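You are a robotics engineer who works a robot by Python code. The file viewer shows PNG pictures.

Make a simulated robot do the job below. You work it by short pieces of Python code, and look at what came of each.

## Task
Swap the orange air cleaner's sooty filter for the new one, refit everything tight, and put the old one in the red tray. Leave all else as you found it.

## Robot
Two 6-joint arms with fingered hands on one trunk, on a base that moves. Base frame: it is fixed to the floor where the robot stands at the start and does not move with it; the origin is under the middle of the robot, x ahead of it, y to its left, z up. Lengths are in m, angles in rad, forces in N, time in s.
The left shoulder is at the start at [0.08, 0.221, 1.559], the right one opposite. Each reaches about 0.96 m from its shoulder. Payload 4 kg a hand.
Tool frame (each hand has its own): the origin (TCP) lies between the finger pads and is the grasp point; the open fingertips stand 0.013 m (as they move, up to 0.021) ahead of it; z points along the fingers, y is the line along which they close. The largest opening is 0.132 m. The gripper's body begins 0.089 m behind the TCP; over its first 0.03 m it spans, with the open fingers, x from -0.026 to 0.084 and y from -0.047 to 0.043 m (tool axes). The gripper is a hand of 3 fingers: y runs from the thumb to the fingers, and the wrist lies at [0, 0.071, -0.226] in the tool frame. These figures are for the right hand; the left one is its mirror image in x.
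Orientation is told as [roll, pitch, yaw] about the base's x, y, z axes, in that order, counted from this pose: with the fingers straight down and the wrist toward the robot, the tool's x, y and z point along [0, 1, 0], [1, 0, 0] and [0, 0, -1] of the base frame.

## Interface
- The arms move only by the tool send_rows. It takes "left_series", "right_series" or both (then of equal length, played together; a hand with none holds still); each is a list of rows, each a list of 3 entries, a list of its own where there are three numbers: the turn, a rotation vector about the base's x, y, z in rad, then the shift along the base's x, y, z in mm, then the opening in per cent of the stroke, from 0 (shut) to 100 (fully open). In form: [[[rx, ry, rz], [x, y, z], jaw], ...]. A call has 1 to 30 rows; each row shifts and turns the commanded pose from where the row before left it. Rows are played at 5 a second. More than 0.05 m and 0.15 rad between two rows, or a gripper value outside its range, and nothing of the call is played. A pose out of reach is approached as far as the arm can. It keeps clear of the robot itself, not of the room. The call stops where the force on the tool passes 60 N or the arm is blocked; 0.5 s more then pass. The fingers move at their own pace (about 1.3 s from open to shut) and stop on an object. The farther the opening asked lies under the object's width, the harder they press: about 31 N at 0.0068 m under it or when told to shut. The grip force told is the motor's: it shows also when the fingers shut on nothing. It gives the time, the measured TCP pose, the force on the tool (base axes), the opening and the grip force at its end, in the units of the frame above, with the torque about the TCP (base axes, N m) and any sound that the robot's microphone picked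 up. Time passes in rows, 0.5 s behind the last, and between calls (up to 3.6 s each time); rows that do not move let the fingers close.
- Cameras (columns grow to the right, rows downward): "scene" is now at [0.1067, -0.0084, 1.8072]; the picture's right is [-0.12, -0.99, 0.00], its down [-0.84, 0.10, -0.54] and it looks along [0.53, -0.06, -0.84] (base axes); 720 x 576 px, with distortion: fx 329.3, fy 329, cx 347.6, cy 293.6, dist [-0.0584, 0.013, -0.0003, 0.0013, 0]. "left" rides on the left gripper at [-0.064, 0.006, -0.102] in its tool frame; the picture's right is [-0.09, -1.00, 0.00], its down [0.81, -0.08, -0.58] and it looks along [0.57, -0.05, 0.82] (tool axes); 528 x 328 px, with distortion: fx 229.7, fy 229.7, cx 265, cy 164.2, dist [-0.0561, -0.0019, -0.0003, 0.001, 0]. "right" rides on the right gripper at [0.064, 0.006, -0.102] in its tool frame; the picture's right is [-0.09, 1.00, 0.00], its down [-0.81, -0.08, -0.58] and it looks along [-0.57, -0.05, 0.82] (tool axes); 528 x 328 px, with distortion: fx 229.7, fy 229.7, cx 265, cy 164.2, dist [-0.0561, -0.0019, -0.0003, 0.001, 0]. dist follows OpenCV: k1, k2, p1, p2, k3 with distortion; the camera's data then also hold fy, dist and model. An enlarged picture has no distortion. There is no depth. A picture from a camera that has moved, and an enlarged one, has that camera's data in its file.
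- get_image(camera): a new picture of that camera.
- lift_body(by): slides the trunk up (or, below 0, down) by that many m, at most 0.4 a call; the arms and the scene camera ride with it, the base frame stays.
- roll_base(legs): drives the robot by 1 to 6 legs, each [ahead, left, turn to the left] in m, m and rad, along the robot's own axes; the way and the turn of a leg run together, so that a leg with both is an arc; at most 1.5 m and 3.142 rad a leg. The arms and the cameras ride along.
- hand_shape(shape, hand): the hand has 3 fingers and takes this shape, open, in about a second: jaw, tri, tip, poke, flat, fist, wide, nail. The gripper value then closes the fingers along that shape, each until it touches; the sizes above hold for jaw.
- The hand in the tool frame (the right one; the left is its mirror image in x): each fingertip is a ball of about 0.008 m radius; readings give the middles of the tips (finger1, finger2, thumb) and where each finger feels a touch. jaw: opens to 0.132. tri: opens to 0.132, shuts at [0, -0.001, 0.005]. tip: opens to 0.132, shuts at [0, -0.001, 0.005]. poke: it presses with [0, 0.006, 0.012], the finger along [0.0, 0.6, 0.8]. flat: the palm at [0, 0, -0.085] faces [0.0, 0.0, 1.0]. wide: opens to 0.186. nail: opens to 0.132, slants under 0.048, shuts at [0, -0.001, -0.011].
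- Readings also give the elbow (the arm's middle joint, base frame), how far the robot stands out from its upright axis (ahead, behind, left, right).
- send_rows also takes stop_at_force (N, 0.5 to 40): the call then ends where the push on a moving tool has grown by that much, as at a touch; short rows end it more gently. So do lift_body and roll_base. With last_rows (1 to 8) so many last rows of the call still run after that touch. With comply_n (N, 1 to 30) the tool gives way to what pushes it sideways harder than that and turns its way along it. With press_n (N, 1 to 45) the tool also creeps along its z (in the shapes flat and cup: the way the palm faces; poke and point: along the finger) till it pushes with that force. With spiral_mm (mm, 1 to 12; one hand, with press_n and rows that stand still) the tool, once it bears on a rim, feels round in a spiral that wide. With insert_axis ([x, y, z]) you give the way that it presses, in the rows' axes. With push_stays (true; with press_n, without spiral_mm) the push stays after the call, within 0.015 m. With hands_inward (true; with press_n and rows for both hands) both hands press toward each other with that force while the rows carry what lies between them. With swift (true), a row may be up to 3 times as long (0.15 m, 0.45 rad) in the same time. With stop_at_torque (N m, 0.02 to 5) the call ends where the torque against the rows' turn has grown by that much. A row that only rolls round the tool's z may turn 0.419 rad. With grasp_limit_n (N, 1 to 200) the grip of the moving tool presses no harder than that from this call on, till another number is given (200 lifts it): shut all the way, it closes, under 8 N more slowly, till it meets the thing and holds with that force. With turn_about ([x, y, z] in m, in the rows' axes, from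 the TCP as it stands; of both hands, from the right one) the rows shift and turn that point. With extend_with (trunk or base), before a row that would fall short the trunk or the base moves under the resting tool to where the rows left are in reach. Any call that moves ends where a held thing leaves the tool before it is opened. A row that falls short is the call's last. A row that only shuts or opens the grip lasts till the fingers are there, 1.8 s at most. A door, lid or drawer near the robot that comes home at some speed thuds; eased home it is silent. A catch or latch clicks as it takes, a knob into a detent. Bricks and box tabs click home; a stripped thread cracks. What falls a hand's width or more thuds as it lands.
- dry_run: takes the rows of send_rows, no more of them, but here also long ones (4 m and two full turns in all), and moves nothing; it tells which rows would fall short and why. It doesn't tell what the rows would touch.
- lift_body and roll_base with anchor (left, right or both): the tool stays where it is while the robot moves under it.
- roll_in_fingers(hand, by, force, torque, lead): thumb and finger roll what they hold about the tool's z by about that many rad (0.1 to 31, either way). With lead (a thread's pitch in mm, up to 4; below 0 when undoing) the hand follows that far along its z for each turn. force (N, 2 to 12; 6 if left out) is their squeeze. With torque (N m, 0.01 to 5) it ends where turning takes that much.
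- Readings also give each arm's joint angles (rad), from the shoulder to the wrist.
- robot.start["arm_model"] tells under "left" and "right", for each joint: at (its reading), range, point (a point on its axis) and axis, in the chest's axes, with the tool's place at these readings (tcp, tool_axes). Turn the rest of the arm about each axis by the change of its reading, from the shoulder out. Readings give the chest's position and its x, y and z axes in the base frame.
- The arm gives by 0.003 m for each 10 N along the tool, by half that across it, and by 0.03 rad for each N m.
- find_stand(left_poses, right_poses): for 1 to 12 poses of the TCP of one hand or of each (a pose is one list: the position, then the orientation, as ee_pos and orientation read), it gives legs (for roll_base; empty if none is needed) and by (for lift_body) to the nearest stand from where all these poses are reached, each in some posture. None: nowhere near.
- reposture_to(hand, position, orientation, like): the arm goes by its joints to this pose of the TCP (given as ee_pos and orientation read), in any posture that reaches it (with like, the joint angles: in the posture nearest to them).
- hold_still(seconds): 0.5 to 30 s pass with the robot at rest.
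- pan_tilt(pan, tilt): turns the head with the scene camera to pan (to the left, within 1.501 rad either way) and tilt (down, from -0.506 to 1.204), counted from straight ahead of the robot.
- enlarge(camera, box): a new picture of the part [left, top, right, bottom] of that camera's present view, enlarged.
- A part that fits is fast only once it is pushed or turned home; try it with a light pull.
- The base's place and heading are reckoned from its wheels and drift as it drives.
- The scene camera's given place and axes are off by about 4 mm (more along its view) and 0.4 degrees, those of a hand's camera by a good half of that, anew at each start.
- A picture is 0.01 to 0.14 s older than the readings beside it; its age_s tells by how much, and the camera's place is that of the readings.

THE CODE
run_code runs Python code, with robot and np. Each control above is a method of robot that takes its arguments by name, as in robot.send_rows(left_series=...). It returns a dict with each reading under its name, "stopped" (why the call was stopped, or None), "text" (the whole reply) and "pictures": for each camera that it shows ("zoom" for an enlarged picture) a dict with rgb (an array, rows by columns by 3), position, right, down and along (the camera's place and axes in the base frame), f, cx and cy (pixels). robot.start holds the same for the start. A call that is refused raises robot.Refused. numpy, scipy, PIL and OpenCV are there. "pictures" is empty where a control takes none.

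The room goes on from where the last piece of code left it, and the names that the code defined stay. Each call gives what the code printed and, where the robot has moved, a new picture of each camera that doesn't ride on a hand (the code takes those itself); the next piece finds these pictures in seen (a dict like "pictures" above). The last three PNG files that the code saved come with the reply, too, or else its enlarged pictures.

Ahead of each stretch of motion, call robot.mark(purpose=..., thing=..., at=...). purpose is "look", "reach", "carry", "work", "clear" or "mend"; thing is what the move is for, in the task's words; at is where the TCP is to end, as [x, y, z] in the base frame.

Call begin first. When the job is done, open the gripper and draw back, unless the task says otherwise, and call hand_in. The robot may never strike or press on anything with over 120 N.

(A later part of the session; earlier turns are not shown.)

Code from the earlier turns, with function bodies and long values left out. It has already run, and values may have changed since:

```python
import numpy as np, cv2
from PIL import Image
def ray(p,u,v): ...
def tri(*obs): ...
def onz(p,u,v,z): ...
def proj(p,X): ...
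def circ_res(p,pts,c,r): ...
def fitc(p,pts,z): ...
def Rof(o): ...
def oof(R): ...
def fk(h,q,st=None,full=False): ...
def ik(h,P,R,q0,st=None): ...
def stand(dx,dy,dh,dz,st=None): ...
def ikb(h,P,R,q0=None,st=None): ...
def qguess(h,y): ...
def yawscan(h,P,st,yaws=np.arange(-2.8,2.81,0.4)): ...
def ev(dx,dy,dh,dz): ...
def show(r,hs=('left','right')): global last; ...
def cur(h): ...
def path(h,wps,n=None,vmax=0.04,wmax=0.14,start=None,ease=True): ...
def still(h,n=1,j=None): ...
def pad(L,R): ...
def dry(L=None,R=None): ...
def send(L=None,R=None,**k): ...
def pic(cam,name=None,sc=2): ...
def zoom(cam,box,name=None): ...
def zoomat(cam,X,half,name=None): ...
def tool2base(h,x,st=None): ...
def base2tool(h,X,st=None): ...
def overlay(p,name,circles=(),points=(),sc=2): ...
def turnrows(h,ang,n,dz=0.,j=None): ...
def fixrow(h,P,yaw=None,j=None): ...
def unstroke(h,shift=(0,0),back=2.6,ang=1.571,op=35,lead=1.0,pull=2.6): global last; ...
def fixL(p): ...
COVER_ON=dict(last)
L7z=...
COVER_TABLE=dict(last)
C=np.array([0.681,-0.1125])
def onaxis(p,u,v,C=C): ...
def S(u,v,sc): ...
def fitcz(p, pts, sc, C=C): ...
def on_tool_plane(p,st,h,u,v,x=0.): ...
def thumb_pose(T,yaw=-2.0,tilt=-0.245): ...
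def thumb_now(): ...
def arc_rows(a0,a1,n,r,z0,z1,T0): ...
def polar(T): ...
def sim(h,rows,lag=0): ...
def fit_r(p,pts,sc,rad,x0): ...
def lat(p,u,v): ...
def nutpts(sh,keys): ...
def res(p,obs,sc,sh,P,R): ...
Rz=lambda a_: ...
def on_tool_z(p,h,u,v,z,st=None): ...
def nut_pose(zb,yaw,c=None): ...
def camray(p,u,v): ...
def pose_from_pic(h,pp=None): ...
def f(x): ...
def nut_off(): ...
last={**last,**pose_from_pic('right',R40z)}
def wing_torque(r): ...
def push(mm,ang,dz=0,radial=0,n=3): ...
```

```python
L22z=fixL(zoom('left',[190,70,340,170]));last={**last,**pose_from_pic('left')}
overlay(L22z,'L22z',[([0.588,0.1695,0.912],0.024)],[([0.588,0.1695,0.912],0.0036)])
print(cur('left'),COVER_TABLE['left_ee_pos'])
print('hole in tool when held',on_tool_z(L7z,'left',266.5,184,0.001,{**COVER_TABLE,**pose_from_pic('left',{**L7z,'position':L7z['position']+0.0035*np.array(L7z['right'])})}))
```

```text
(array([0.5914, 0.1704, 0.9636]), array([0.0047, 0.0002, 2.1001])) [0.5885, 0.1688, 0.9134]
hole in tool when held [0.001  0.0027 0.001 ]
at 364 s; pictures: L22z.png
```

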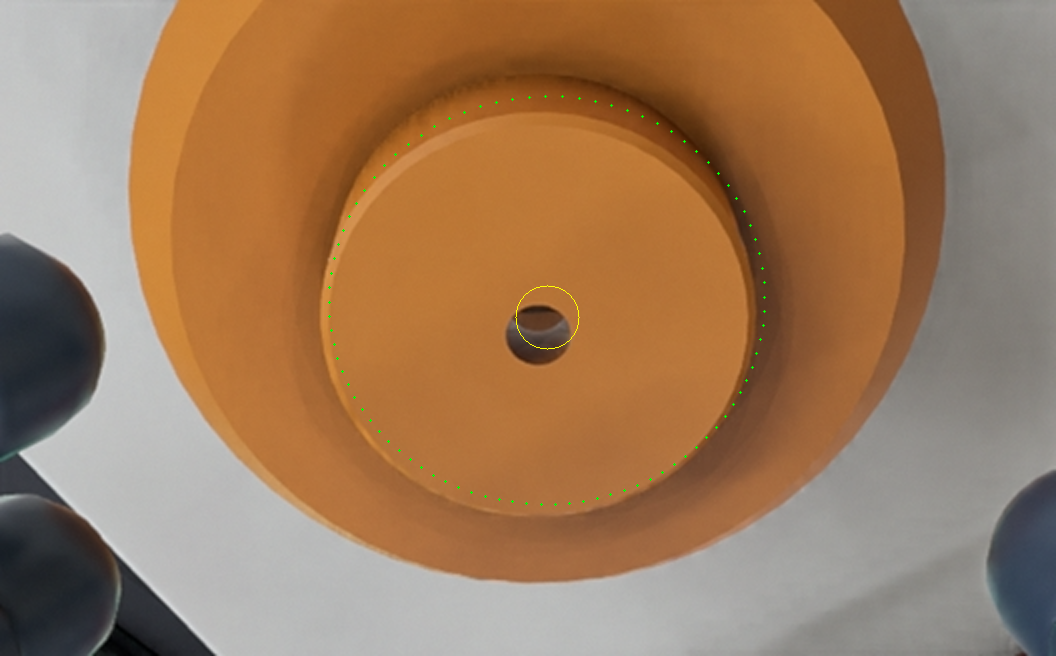

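```python
Hc=onz(L22z,*S(538,335,2),0.912);Pc=Hc-Rof([0,0,2.1])@np.array([0.0008,0.002,0]);Pc[2]=0.9132;print(Hc,Pc)
robot.mark(purpose='reach',thing="air cleaner's cover",at=[float(v) for v in Pc])
back=[[[0,0,0],[7,3,0],100],[[0,0,0],[7,3,0],100],[[0,0,0],[3.9,1.8,2],100]]
Pb,Ob=thumb_pose([0.6973,-0.1241,0.963])
Rr=back+path('right',[(Pb+[0.002,-0.003,0.03],Ob,100),(Pb+[0.02,-0.04,0.058],[0,-0.16,-2.15],100),([0.75,-0.29,1.04],-2.6,100)],start=(Pb,Ob),vmax=0.03)
Ll=still('left',3)+path('left',[(Pc,2.1,50)],n=6)
d=dry(Ll,Rr);sim('right',Rr)
```

```text
[0.5857 0.169  0.912 ] [0.5874 0.1677 0.9132]
DRY 9 every row is in reach
left fingertips at the last pose, as now bent (base frame): [[0.574, 0.213, 0.909], [0.553, 0.202, 0.909], [0.609, 0.13, 0.911]]
right fingertips at the last pose, as now bent (base frame): [[0.694, -0.337, 1.033], [0.681, -0.316, 1.033], [0.817, -0.249, 1.036]]
[ 0.666 -0.188  0.984] 100 [0.153 0.149 0.02 ] -0.6 [0.996 0.995 0.963]
[ 0.672 -0.186  0.984] 100 [0.148 0.144 0.025] -0.34 [0.996 0.995 0.963]
[ 0.676 -0.184  0.986] 100 [0.145 0.141 0.029] -0.23 [0.998 0.997 0.965]
[ 0.677 -0.185  1.006] 100 [0.147 0.142 0.03 ] -0.27 [1.018 1.017 0.985]
[ 0.683 -0.197  1.03 ] 100 [0.157 0.151 0.042] -0.51 [1.041 1.04  1.011]
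[ 0.697 -0.224  1.044] 100 [0.181 0.17  0.077] -0.72 [1.049 1.049 1.029]
[ 0.712 -0.244  1.044] 100 [0.196 0.182 0.111] -0.76 [1.046 1.045 1.033]
[ 0.73  -0.263  1.043] 100 [0.208 0.191 0.147] -0.76 [1.041 1.041 1.036]
[ 0.748 -0.277  1.042] 100 [0.216 0.196 0.18 ] -0.76 [1.037 1.037 1.038]
[ 0.759 -0.284  1.041] 100 [0.22  0.198 0.197] -0.76 [1.034 1.034 1.038]
at 364 s; pictures: scene
```

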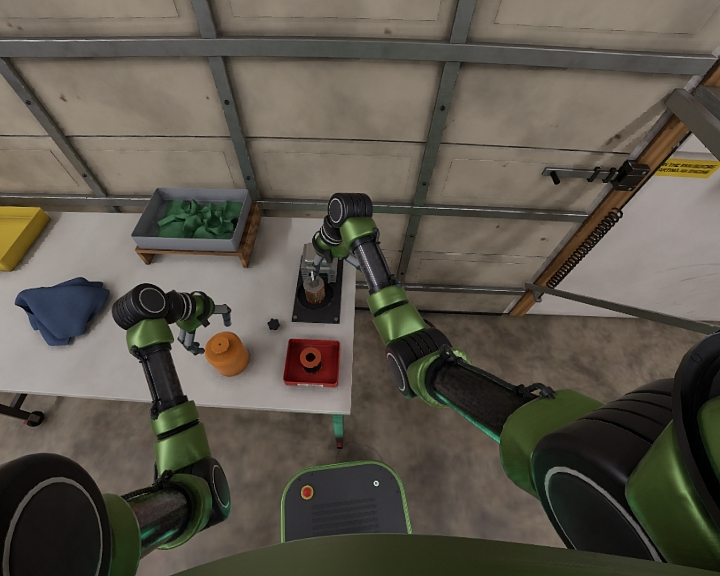

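```python
r=send(Ll+still('left',2,50),Rr);print(r['left_fingertips'])
L23z=fixL(zoom('left',[160,80,370,210]));last={**last,**pose_from_pic('left')};print(cur('left'),base2tool('left',Hc))
overlay(L23z,'L23z',[(Hc,0.024)],[(t,0.008) for t in tool2base('left',last['left_fingertips'])])
S52=zoomat('scene',[0.678,-0.105,0.935],28,'S52')
R43z=zoom('right',[195,165,315,290]);Image.fromarray(R43z['rgb']).resize((1056,656),Image.LANCZOS).save('R43z.png')
```

```text
t 367.5 stopped: None
  left pos [0.5864, 0.1696, 0.9137] o [0.002, 0.002, 2.101] F [0.0, 0.8, -1.1] M [0.0, 0.0, 0.02] gap 0.066 grip 0.0 q [0.291, 0.012, 0.0, 1.806, 0.627, -1.492, 2.065]
  right pos [0.7516, -0.2882, 1.0385] o [-0.002, 0.008, -2.599] F [-1.2, 0.0, -0.3] M [0.01, 0.0, 0.01] gap 0.1316 grip 0.0 q [-0.054, 0.717, 0.0, 1.124, 0.445, -1.286, 2.45]
  > left joints allow a turn about the tool's z of: [0.873, -0.873]
  > right joints allow a turn about the tool's z of: [0.349, -1.047]
[[-0.0122, 0.041, 0.0049], [0.012, 0.0415, 0.0047], [0.0001, -0.0418, 0.0036]]
(array([0.5867, 0.1671, 0.9135]), array([0.0003, 0.0001, 2.1005])) [[-0.0001  0.0022  0.0015]]
at 368 s; pictures: scene, L23z.png, S52.png, R43z.png
```

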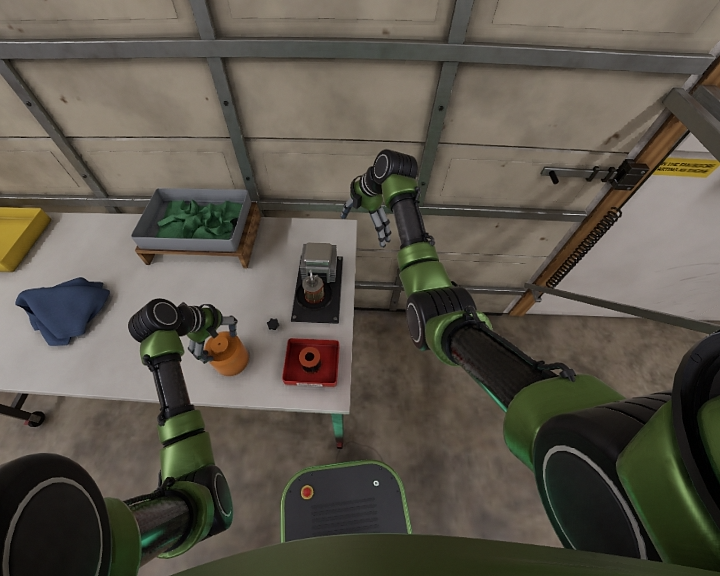

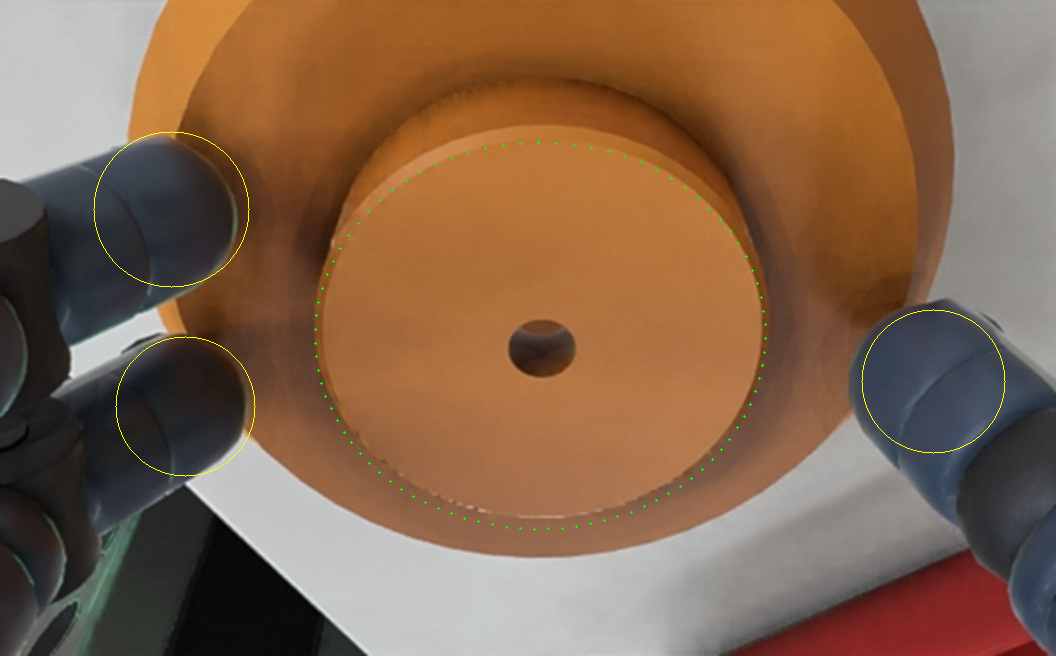

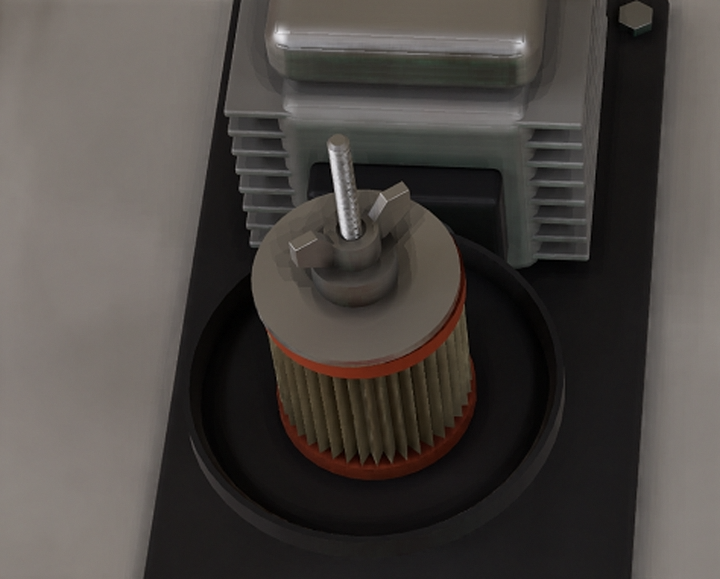

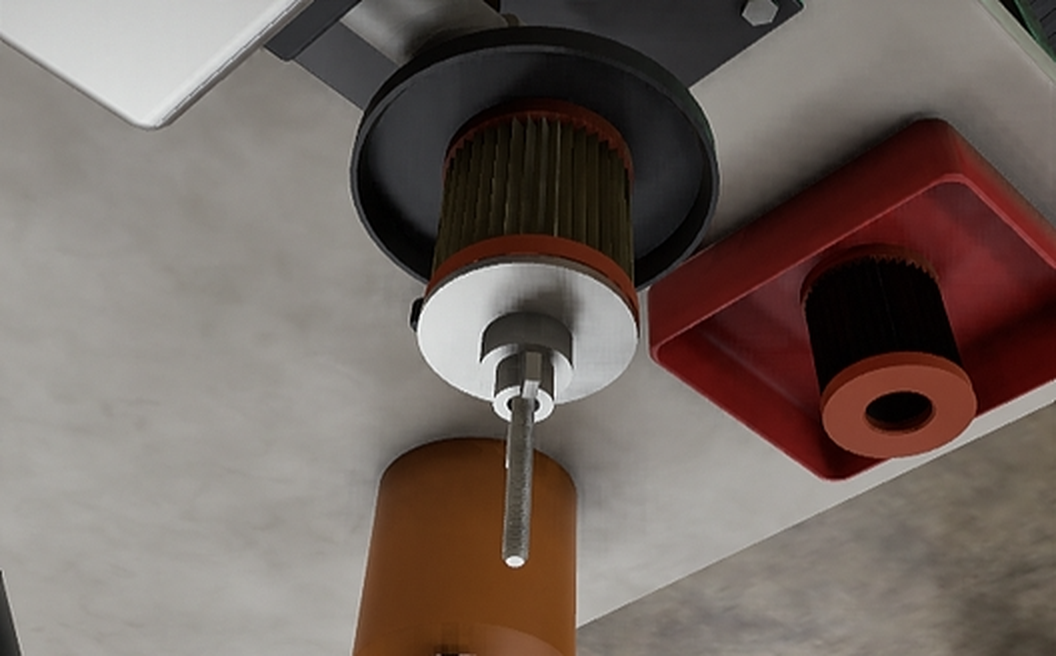

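```python
r=send([[[0,0,0],[1.3,0.6,-0.3],44]]+still('left',3,0),grasp_limit_n=18);print(r['left_fingertips'],r.get('left_mean force'))
L24z=fixL(zoom('left',[160,80,370,210],'L24z'))
```

```text
t 369.4 stopped: None
  left pos [0.5862, 0.1688, 0.9148] o [0.002, 0.0, 2.101] F [0.6, -0.2, -0.2] M [0.03, 0.02, -0.02] gap 0.0407 grip 18.0 q [0.291, 0.014, 0.0, 1.805, 0.625, -1.492, 2.065]
  > left_touch: [[-0.0087, 0.0246, 0.0051], [0.0095, 0.0243, 0.0051], [0.0003, -0.0214, 0.0026]]
  > left joints allow a turn about the tool's z of: [0.873, -0.873]
[[-0.012, 0.0292, 0.0051], [0.012, 0.028, 0.0046], [-0.0002, -0.0268, 0.0023]] [0.21, -0.14, -0.12]
at 369 s; pictures: scene, L24z.png
```

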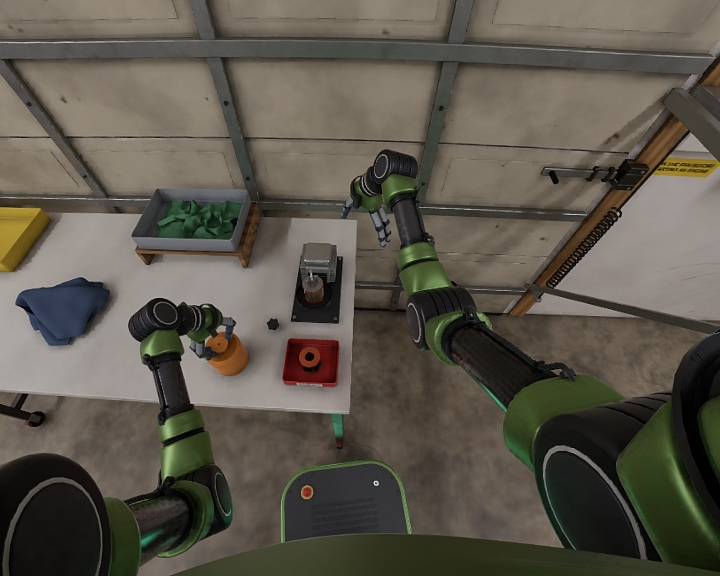

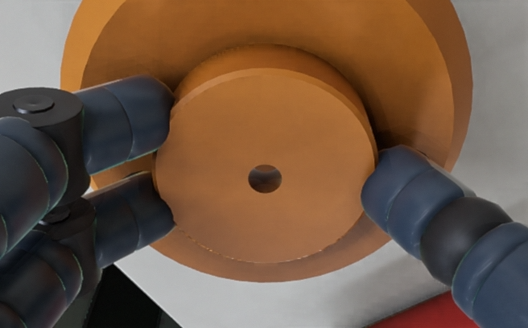

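```python
La=fixL(zoom('left',[200,95,330,200]));Image.fromarray(La['rgb']).resize((1584,984),Image.LANCZOS).save('La.png')
last={**last,**pose_from_pic('left')};print(cur('left'))
Sa=zoomat('scene',[0.586,0.176,0.91],14,'Sa')
```

```text
(array([0.5873, 0.1675, 0.9141]), array([ 0.0011, -0.002 ,  2.0989]))
at 369 s; pictures: La.png, Sa.png
```

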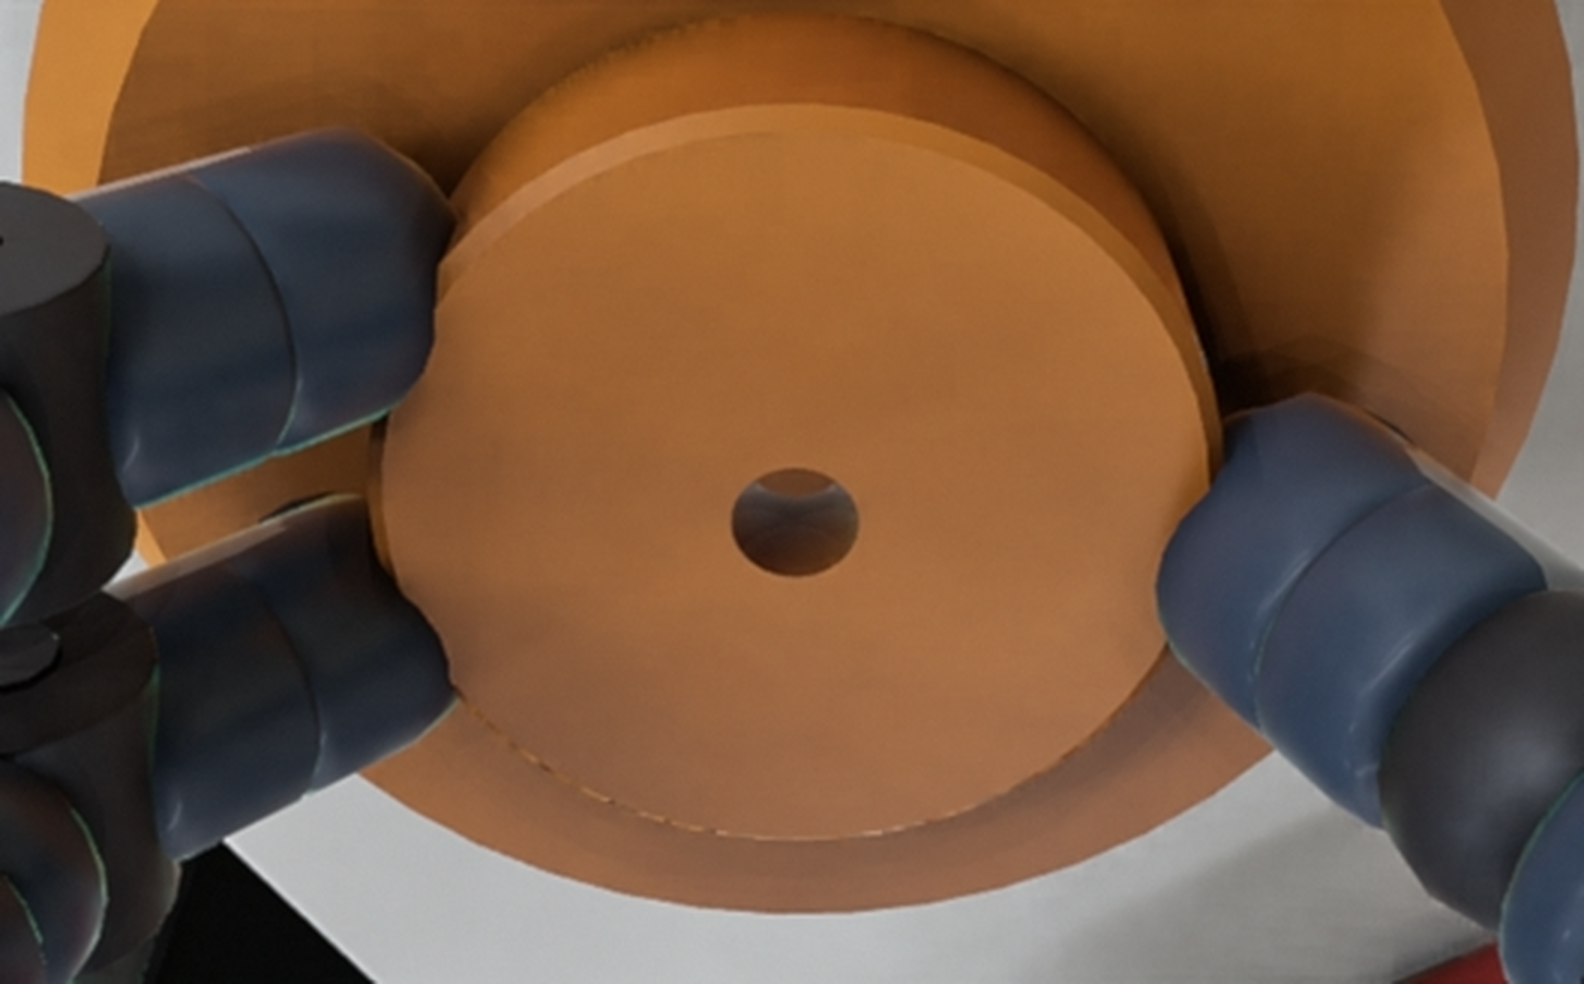

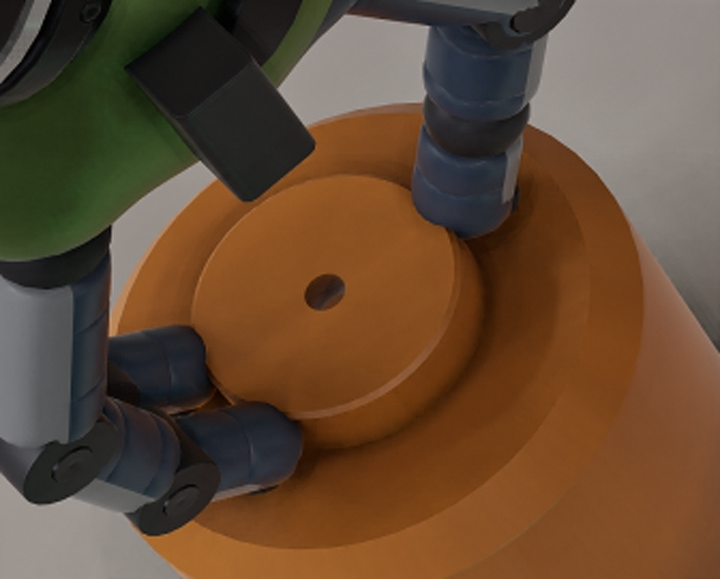

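```python
print(last['text'])
p=pic('left','l.png'); ps=pic('scene','s.png')
z=zoomat('scene',[0.587,0.168,0.90],0.1,'z.png') if False else None
print(COVER_ON if not isinstance(COVER_ON,dict) else {k:v for k,v in COVER_ON.items() if k.startswith('left')})
print(COVER_TABLE if not isinstance(COVER_TABLE,dict) else {k:v for k,v in COVER_TABLE.items() if k.startswith('left')})
```

```text
time_s: 369.4
left_ee_pos: [0.5862, 0.1688, 0.9148]
left_orientation: [0.002, 0.0, 2.101]
left_wrist_force: [0.6, -0.2, -0.2]
left_mean force: [0.21, -0.14, -0.12]
left_moment: [0.03, 0.02, -0.02]
left_finger_gap: 0.0407
left_grip_force: 18.0
left_shape: jaw
left_fingertips: [[-0.012, 0.0292, 0.0051], [0.012, 0.028, 0.0046], [-0.0002, -0.0268, 0.0023]]
left_touch: [[-0.0087, 0.0246, 0.0051], [0.0095, 0.0243, 0.0051], [0.0003, -0.0214, 0.0026]]
left_joint angles: [0.291, 0.014, 0.0, 1.805, 0.625, -1.492, 2.065]
left_elbow: [0.21, 0.2014, 1.0926]
right_ee_pos: [0.7517, -0.288, 1.0385]
right_orientation: [-0.002, 0.008, -2.599]
right_wrist_force: [0.2, 1.0, 0.4]
right_mean force: [-0.02, -0.06, -0.01]
right_moment: [0.01, -0.01, -0.01]
right_finger_gap: 0.1316
right_grip_force: 0.0
right_shape: tip
right_fingertips: [[0.0118, 0.0737, 0.0051], [-0.0119, 0.0738, 0.005], [0.0003, -0.0753, 0.0039]]
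right_joint angles: [-0.056, 0.717, 0.0, 1.124, 0.445, -1.286, 2.45]
right_elbow: [0.3509, -0.2761, 1.2093]
left joints allow a turn about the tool's z of: [0.873, -0.873]
trunk travel left (down, up): [-0.721, 0.119]
robot x, y, heading: [0.0424, -0.0018, -0.199]
stands out: [0.821, 0.29, 0.394, 0.296]
chest position: [0.0475, -0.0053, 1.4681]
chest axes: [[0.98, -0.1992, -0.0029], [0.1992, 0.98, -0.0003], [0.0029, -0.0002, 1.0]]
head pan, tilt: [-0.119, 1.0]
{'left_ee_pos': [0.681, -0.1135, 0.9888], 'left_orientation': [-0.001, 0.001, 1.901], 'left_wrist_force': [1.9, -3.1, 0.7], 'left_moment': [0.01, 0.0, 0.04], 'left_finger_gap': 0.0414, 'left_grip_force': 18.2, 'left_shape': 'jaw', 'left_fingertips': [[-0.0123, 0.0282, 0.0046], [0.0123, 0.0281, 0.0049], [-0.0004, -0.0279, 0.0032]], 'left_joint angles': [-0.257, 0.478, 0.0, 1.388, 0.483, -1.353, 2.375], 'left_elbow': [0.3501, 0.105, 1.1525], "left joints allow a turn about the tool's z of": [1.396, -0.524], 'left_mean force': [0.75, -2.14, -0.02], 'left_touch': [[-0.0094, 0.0237, 0.005], [0.0083, 0.0233, 0.0048], [0.0007, -0.0218, 0.0023]]}
{'left_ee_pos': [0.5885, 0.1688, 0.9134], 'left_orientation': [-0.001, -0.006, 2.098], 'left_wrist_force': [0.9, 0.0, -0.3], 'left_moment': [0.04, 0.04, 0.02], 'left_finger_gap': 0.0412, 'left_grip_force': 18.2, 'left_shape': 'jaw', 'left_fingertips': [[-0.0123, 0.0282, 0.0046], [0.0127, 0.0275, 0.0048], [0.0003, -0.0268, 0.0029]], 'left_joint angles': [0.284, 0.019, 0.0, 1.798, 0.618, -1.491, 2.065], 'left_elbow': [0.2109, 0.2, 1.0938], "left joints allow a turn about the tool's z of": [0.873, -0.873], 'left_mean force': [0.75, -2.14, -0.02], 'left_touch': [[-0.0095, 0.0227, 0.0047], [0.0084, 0.0249, 0.005], [0.0018, -0.0207, 0.0028]]}
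at 369 s; pictures: l.png.png, s.png.png
```

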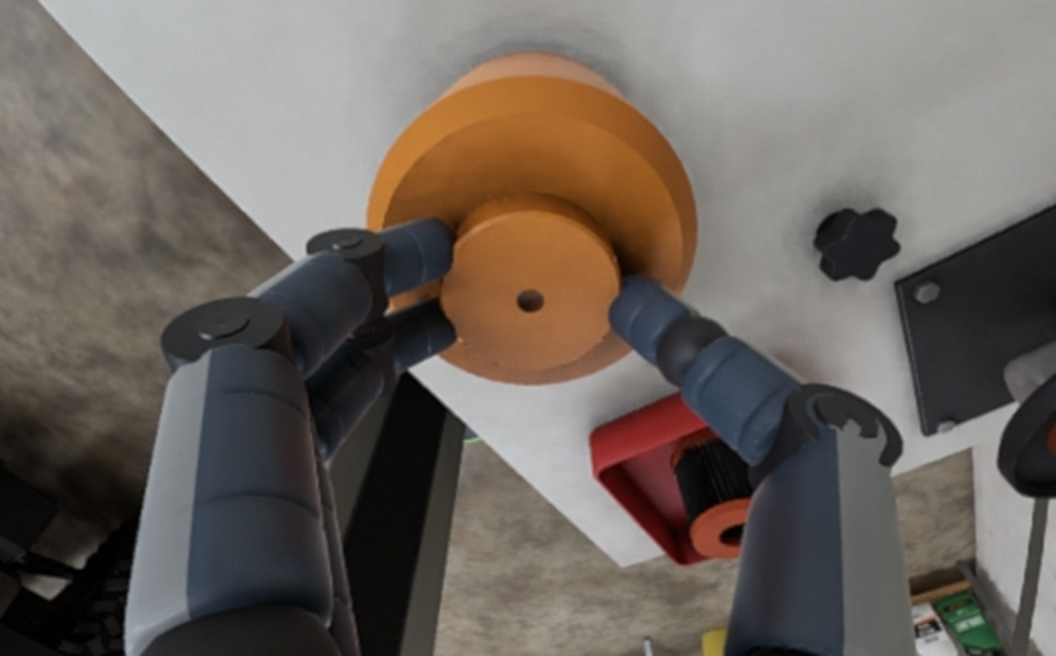

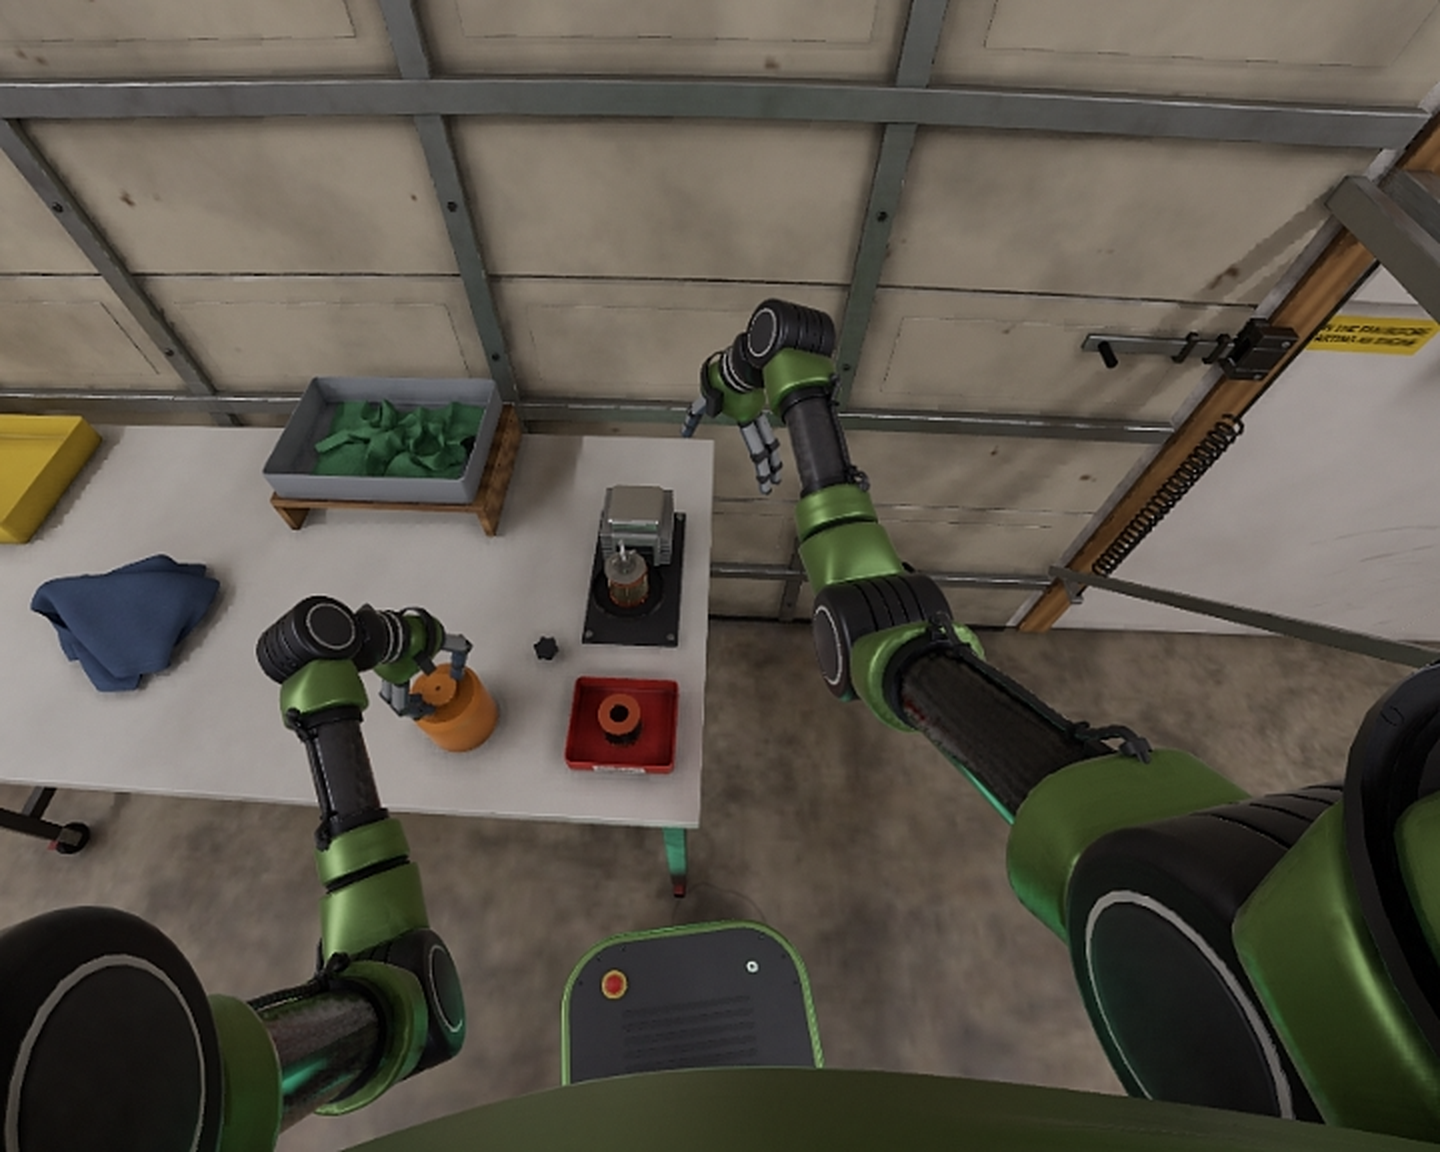

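```python
z=zoomat('scene',[0.587,0.175,0.91],32,'z1')
z2=zoom('left',[200,70,380,200],'z2')
pr=pic('right','r')
print(proj(pr,[0.587,0.168,0.91]))
```

```text
[[242.7554 303.2194]]
at 369 s; pictures: z1.png, z2.png, r.png
```

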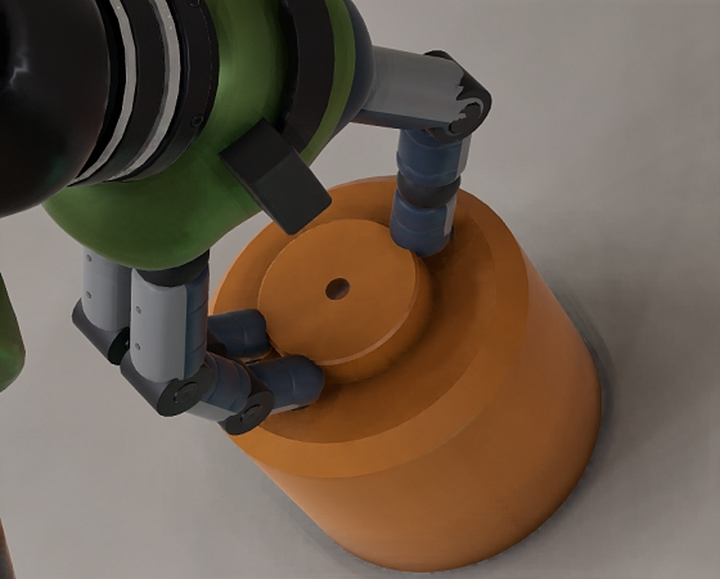

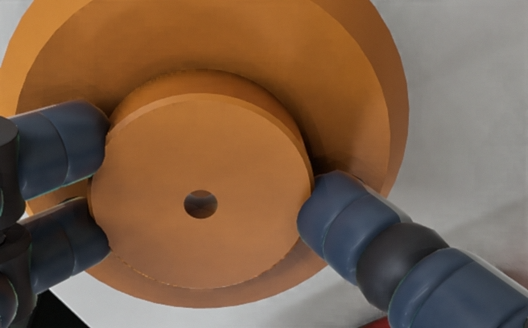

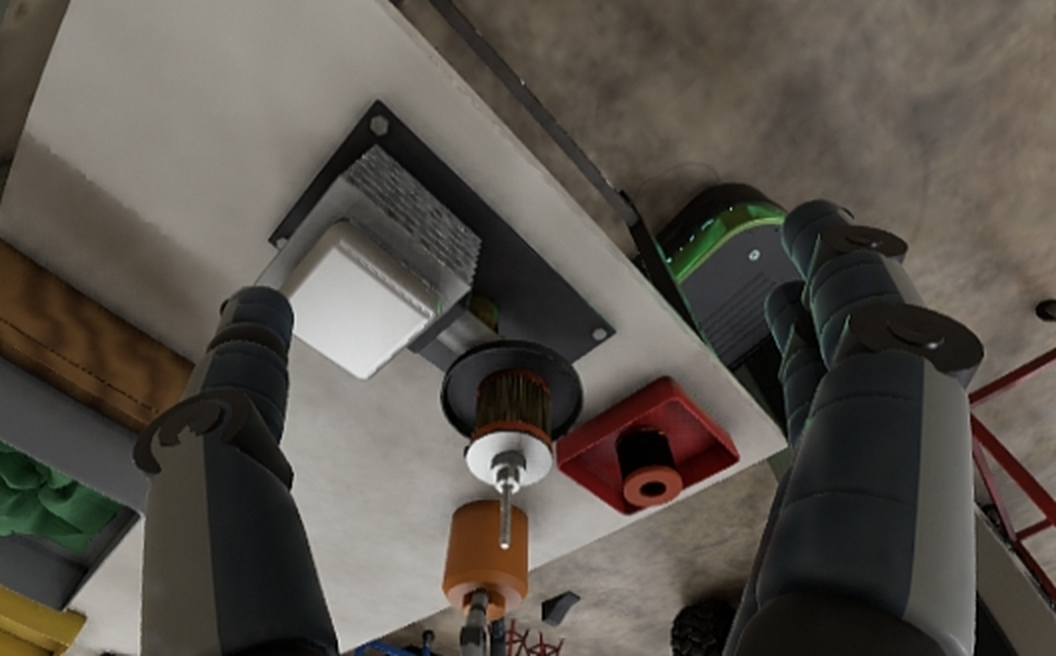

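```python
robot.mark(purpose='reach',thing='orange cover',at=[0.587,0.168,0.912])
rows=[[[0,0,0],[0,0,0],39],[[0,0,0],[0.5,-0.3,-2.4],39],[[0,0,0],[0,0,0],0],[[0,0,0],[0,0,0],0]]
r=send(rows,grasp_limit_n=18)
print(r['left_fingertips'])
z2=zoom('left',[200,70,380,200],'z2')
```

```text
t 371.7 stopped: None
  left pos [0.588, 0.1698, 0.9121] o [0.002, 0.0, 2.101] F [0.7, 0.1, 1.7] M [0.07, 0.01, 0.01] gap 0.0402 grip 17.6 q [0.291, 0.017, 0.0, 1.794, 0.623, -1.487, 2.063]
  > left_touch: [[-0.0094, 0.0239, 0.0062], [0.0089, 0.0251, 0.0057], [-0.0001, -0.0217, 0.0041]]
  > left joints allow a turn about the tool's z of: [0.873, -0.873]
[[-0.0125, 0.0277, 0.0054], [0.0112, 0.0283, 0.0046], [0.0004, -0.0274, 0.0041]]
at 372 s; pictures: scene, z2.png
```

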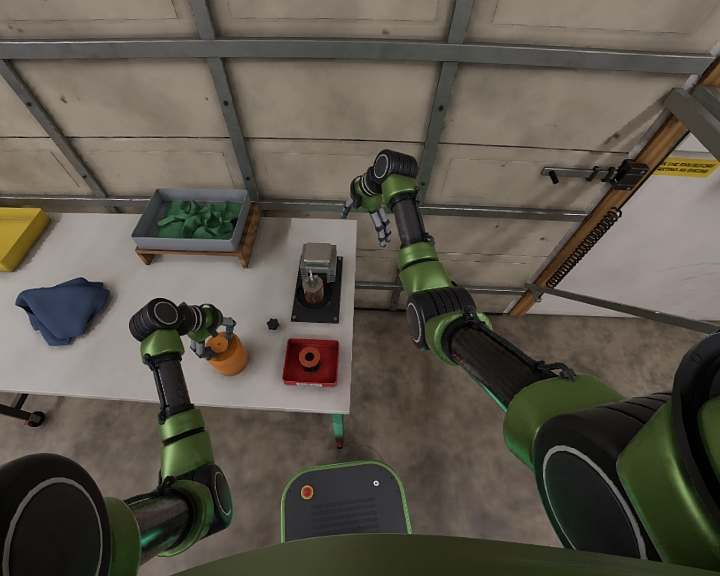

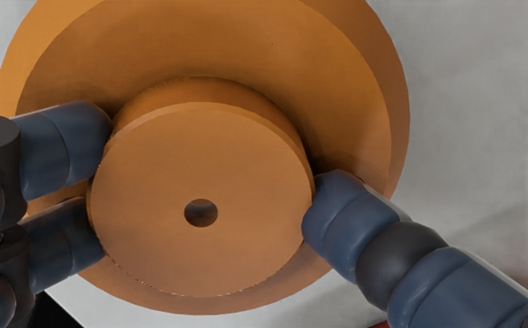

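```python
last={**last,**pose_from_pic('left')}
p,o=cur('left');print(p,o)
COVER_GRIP=dict(last)
rows=path('left',[((p[0],p[1],0.945),2.1,0),((0.605,0.135,1.03),2.05,0),((0.655,-0.01,1.122),1.87,0),((C[0],C[1],1.13),1.72,0)],vmax=0.035)
d=dry(rows)
P=p+np.cumsum([r[1] for r in rows],0)/1000
print(np.c_[P,np.linalg.norm(P[:,:2]-C,axis=1),P[:,2]-0.115].round(3))
if 'every row is in reach' in d['text']:
    robot.mark(purpose='carry',thing='orange cover',at=[C[0],C[1],1.13])
    r=send(rows)
    print(r['left_fingertips'])
    zs=zoomat('scene',[C[0],C[1],1.02],55,'zs')
    zr=zoom('right',[175,180,335,328],'zr')
    zl=zoom('left',[200,70,380,200],'z2')
```

```text
[0.5888 0.1669 0.9117] [-0.0001 -0.002   2.0993]
DRY 12 every row is in reach
left fingertips at the last pose, as now bent (base frame): [[0.688, -0.08, 1.125], [0.664, -0.083, 1.125], [0.684, -0.137, 1.126]]
[[ 0.589  0.167  0.934  0.294  0.819]
 [ 0.591  0.163  0.972  0.29   0.857]
 [ 0.599  0.148  1.008  0.273  0.893]
 [ 0.607  0.13   1.037  0.253  0.922]
 [ 0.617  0.106  1.062  0.228  0.947]
 [ 0.628  0.076  1.086  0.195  0.971]
 [ 0.639  0.041  1.106  0.16   0.991]
 [ 0.65   0.006  1.119  0.123  1.004]
 [ 0.66  -0.028  1.124  0.087  1.009]
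 [ 0.669 -0.063  1.128  0.05   1.013]
 [ 0.677 -0.095  1.13   0.018  1.015]
 [ 0.681 -0.113  1.13   0.     1.015]]
t 375.1 stopped: None
  left pos [0.6813, -0.1124, 1.1306] o [-0.002, 0.0, 1.722] F [-0.5, 0.7, -1.5] M [0.0, -0.01, 0.0] gap 0.0403 grip 17.9 q [-0.243, 0.635, 0.0, 1.559, 0.567, -1.721, 2.388]
  > left_touch: [[-0.0089, 0.024, 0.0053], [0.009, 0.0235, 0.0052], [0.0001, -0.0208, 0.0035]]
  > left joints allow a turn about the tool's z of: [0.524, -0.698]
[[-0.0125, 0.0277, 0.0054], [0.0112, 0.0283, 0.0046], [0.0004, -0.0274, 0.0041]]
at 375 s; pictures: scene, zs.png, zr.png, z2.png
```

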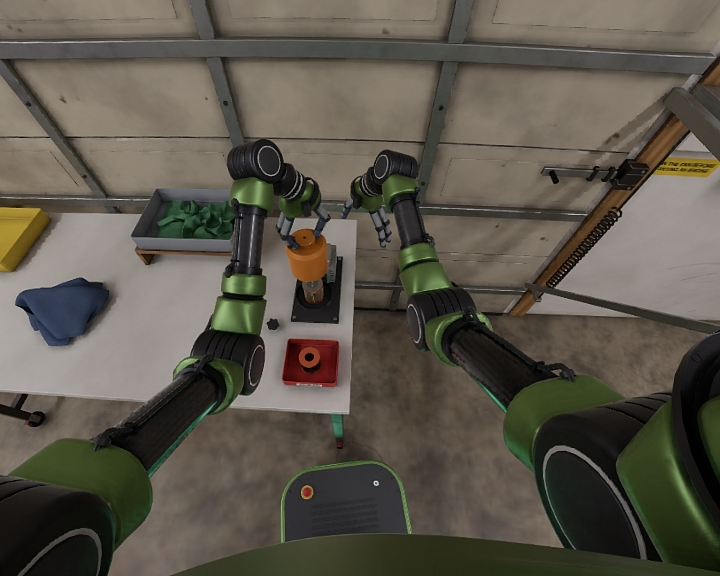

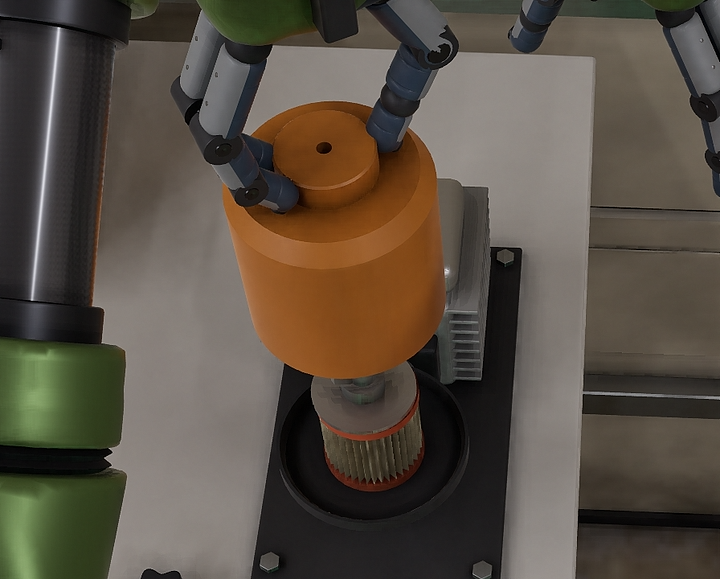

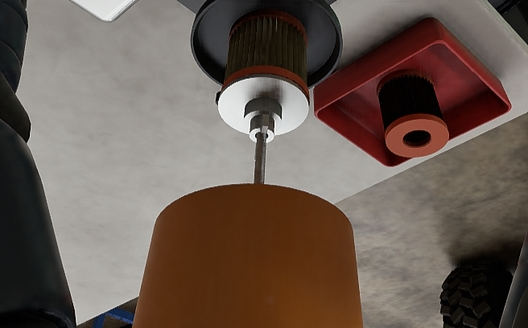

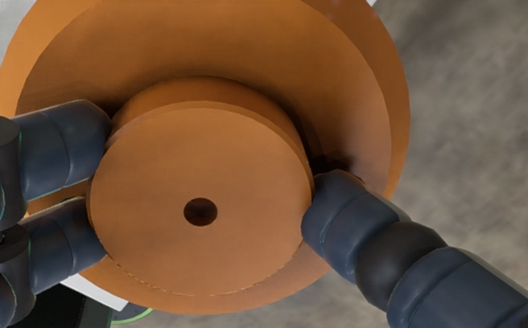

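```python
last={**last,**pose_from_pic('left')}
p,o=cur('left');print(p,o)
R=Rof([0,0,1.72]);off=R@np.array([0.001,0.0015,0]);print(off)
T=np.r_[C-off[:2],1.026]
rows=path('left',[(T,1.72,0)],n=6)
robot.mark(purpose='carry',thing='orange cover',at=T.tolist())
r=send(rows)
print(pose_from_pic('left'))
zs=zoomat('scene',[C[0],C[1],1.01],48,'zs')
zr=zoomat('right',[C[0],C[1],1.0],45,'zr')
zl=zoom('left',[200,70,380,200],'z2')
```

```text
[ 0.6804 -0.1142  1.1289] [-0.0047 -0.0018  1.718 ]
[-0.0012  0.0013  0.    ]
t 376.8 stopped: None
  left pos [0.6809, -0.1117, 1.029] o [0.005, 0.007, 1.722] F [1.2, -0.7, -1.0] M [-0.01, 0.01, -0.01] gap 0.0403 grip 17.8 q [-0.236, 0.529, 0.0, 1.424, 0.572, -1.52, 2.257]
  > left_touch: [[-0.0087, 0.0245, 0.0045], [0.0091, 0.0235, 0.0054], [0.0003, -0.0206, 0.0037]]
  > left joints allow a turn about the tool's z of: [0.873, -0.698]
{'left_ee_pos': [0.68106, -0.11213, 1.0286], 'left_orientation': [0.0041, 0.0058, 1.719]}
at 377 s; pictures: scene, zs.png, zr.png, z2.png
```

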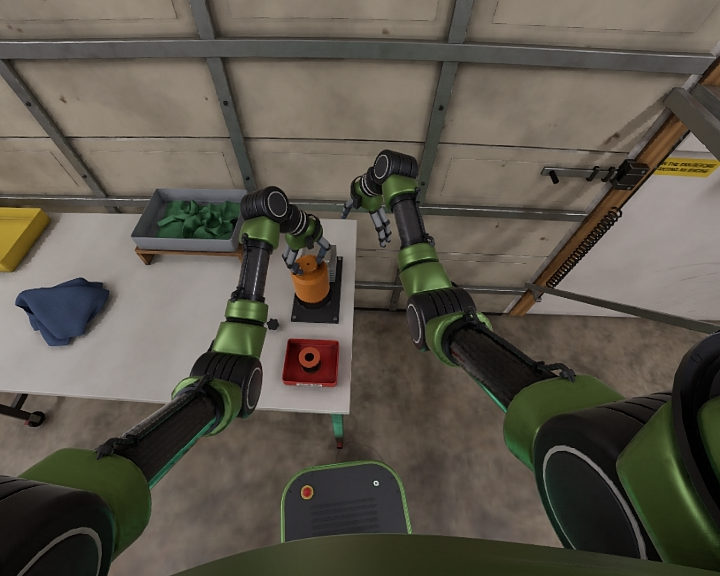

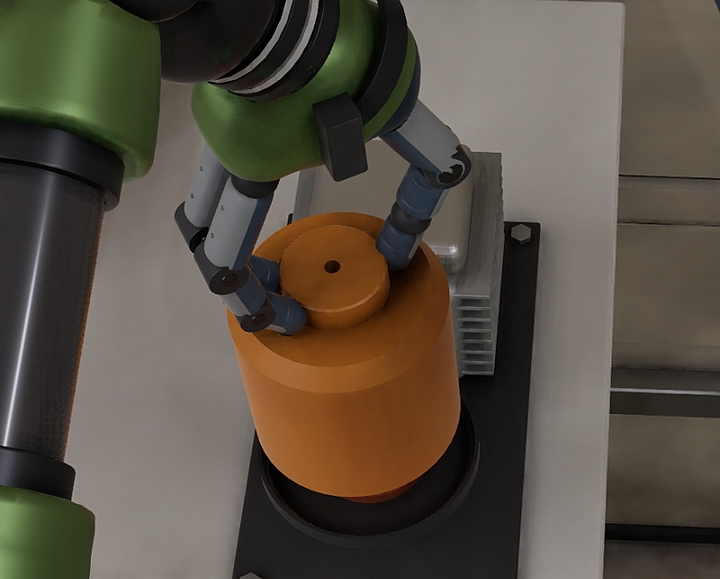

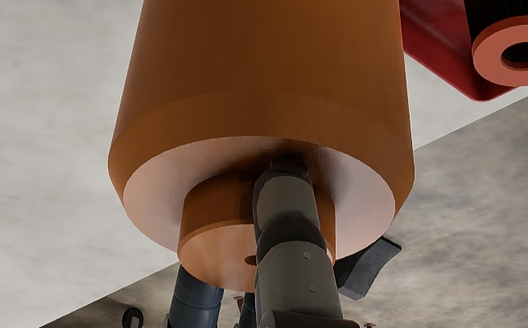

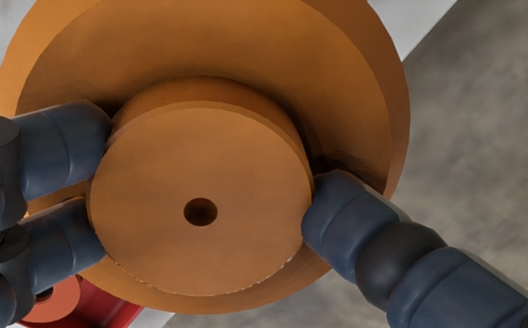

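```python
print('scene hole',lat(zs,332,266.5))
for u,v in [(178,255),(336,245),(108,170),(415,180),(244,260)]: print('right',u,v,lat(zr,u,v))
zs2=zoomat('scene',[C[0],C[1]+0.007,1.029],16,'zs2')
print(zs2['rgb'].shape)
zr2=zoomat('right',[C[0],C[1],1.02],26,'zr2')
```

```text
scene hole (10.6, 1.0282, array([0.144, 0.99 ]))
right 178 255 (-24.48, 1.0319, array([-0.927, -0.376]))
right 336 245 (22.33, 1.0271, array([-0.927, -0.376]))
right 108 170 (-48.86, 1.0114, array([-0.927, -0.376]))
right 415 180 (46.99, 1.0101, array([-0.927, -0.376]))
right 244 260 (-5.03, 1.0315, array([-0.927, -0.376]))
(579, 720, 3)
at 377 s; pictures: zs2.png, zr2.png
```

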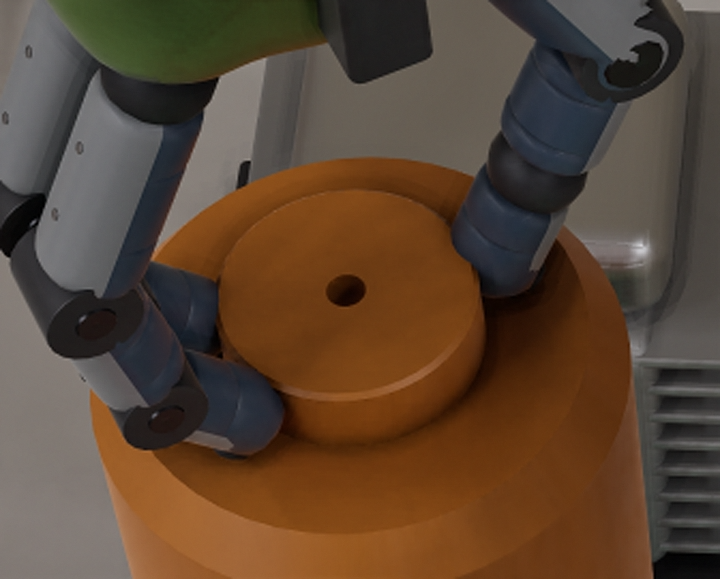

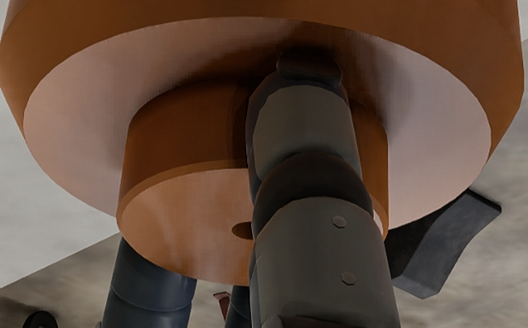

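```python
print('scene hole',lat(zs2,345.5,290.5))
zs3=zoomat('scene',[C[0],C[1]+0.007,0.90],24,'zs3')
print('hole in tool',on_tool_z(fixL(zl),'left',200.5,212,0.0,{**last,**pose_from_pic('left')}))
zr3=zoomat('right',[C[0],C[1],0.93],45,'zr3')
```

```text
scene hole (10.6, 1.028, array([0.144, 0.99 ]))
hole in tool [0.001  0.0031 0.    ]
at 377 s; pictures: zs3.png, zr3.png
```

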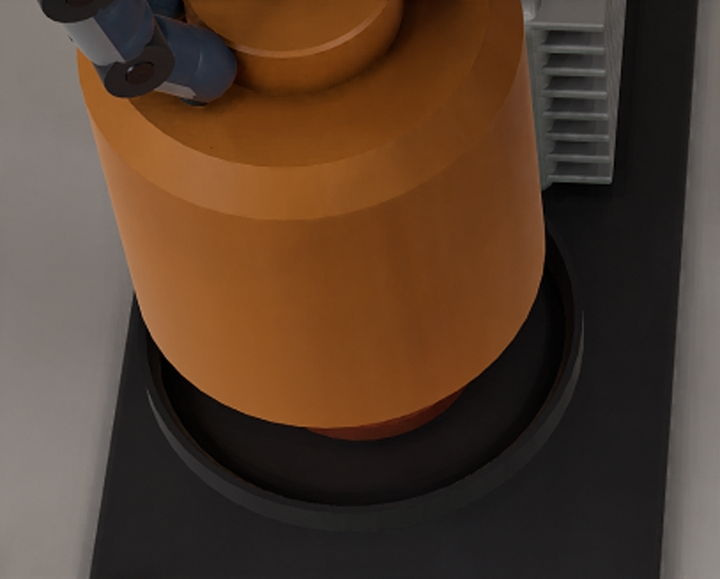

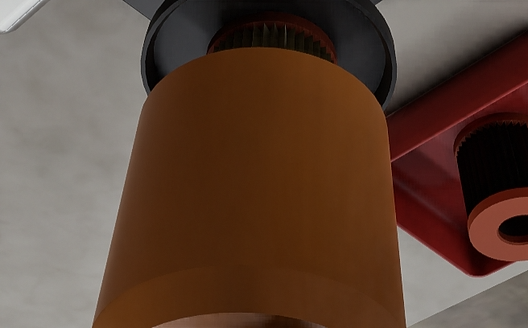

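```python
for nm,pp,prs in [('scene lip',zs3,[(146,370),(584,320)]),('scene cover low',zs3,[(135,297),(545,250)]),('scene cover high',zs3,[(79,70),(526,20)]),
                  ('right lip',zr3,[(141,62),(396,68)]),('right cover low',zr3,[(140,112),(386,122)]),('right cover high',zr3,[(96,310),(405,318)])]:
    a=[lat(pp,*q) for q in prs];print(nm,[(x[0],x[1]) for x in a],round((a[0][0]+a[1][0])/2,2))
```

```text
scene lip [(61.53, 0.8843), (-48.74, 0.8734)] 6.39
scene cover low [(59.86, 0.9168), (-40.44, 0.9057)] 9.71
scene cover high [(59.82, 1.0098), (-40.52, 1.0003)] 9.65
right lip [(-53.91, 0.8919), (53.28, 0.8871)] -0.31
right cover low [(-49.98, 0.9178), (47.21, 0.9154)] -1.38
right cover high [(-49.59, 0.9997), (47.12, 0.9972)] -1.24
at 377 s; pictures: none, as the robot has not moved
```

```python
robot.mark(purpose='carry',thing='orange cover',at=[0.6815,-0.1155,1.022])
r=send([[[0,0,0],[0.3,-2.6,-3.5],0],[[0,0,0],[0.1,-1.1,-2.5],0]])
print(pose_from_pic('left'))
zs2=zoomat('scene',[C[0],C[1]+0.007,1.022],16,'zs2')
zr2=zoomat('right',[C[0],C[1],1.01],30,'zr2')
```

```text
t 377.6 stopped: None
  left pos [0.6808, -0.1142, 1.0222] o [0.003, 0.007, 1.722] F [-0.2, 0.0, -1.6] M [0.02, -0.01, -0.05] gap 0.0403 grip 17.6 q [-0.241, 0.529, 0.0, 1.407, 0.571, -1.503, 2.251]
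  > left_touch: [[-0.0094, 0.0237, 0.005], [0.0092, 0.0244, 0.0043], [-0.0006, -0.0209, 0.0033]]
  > left joints allow a turn about the tool's z of: [1.047, -0.698]
{'left_ee_pos': [0.68183, -0.1145, 1.02317], 'left_orientation': [0.0023, 0.0038, 1.7205]}
at 378 s; pictures: scene, zs2.png, zr2.png
```

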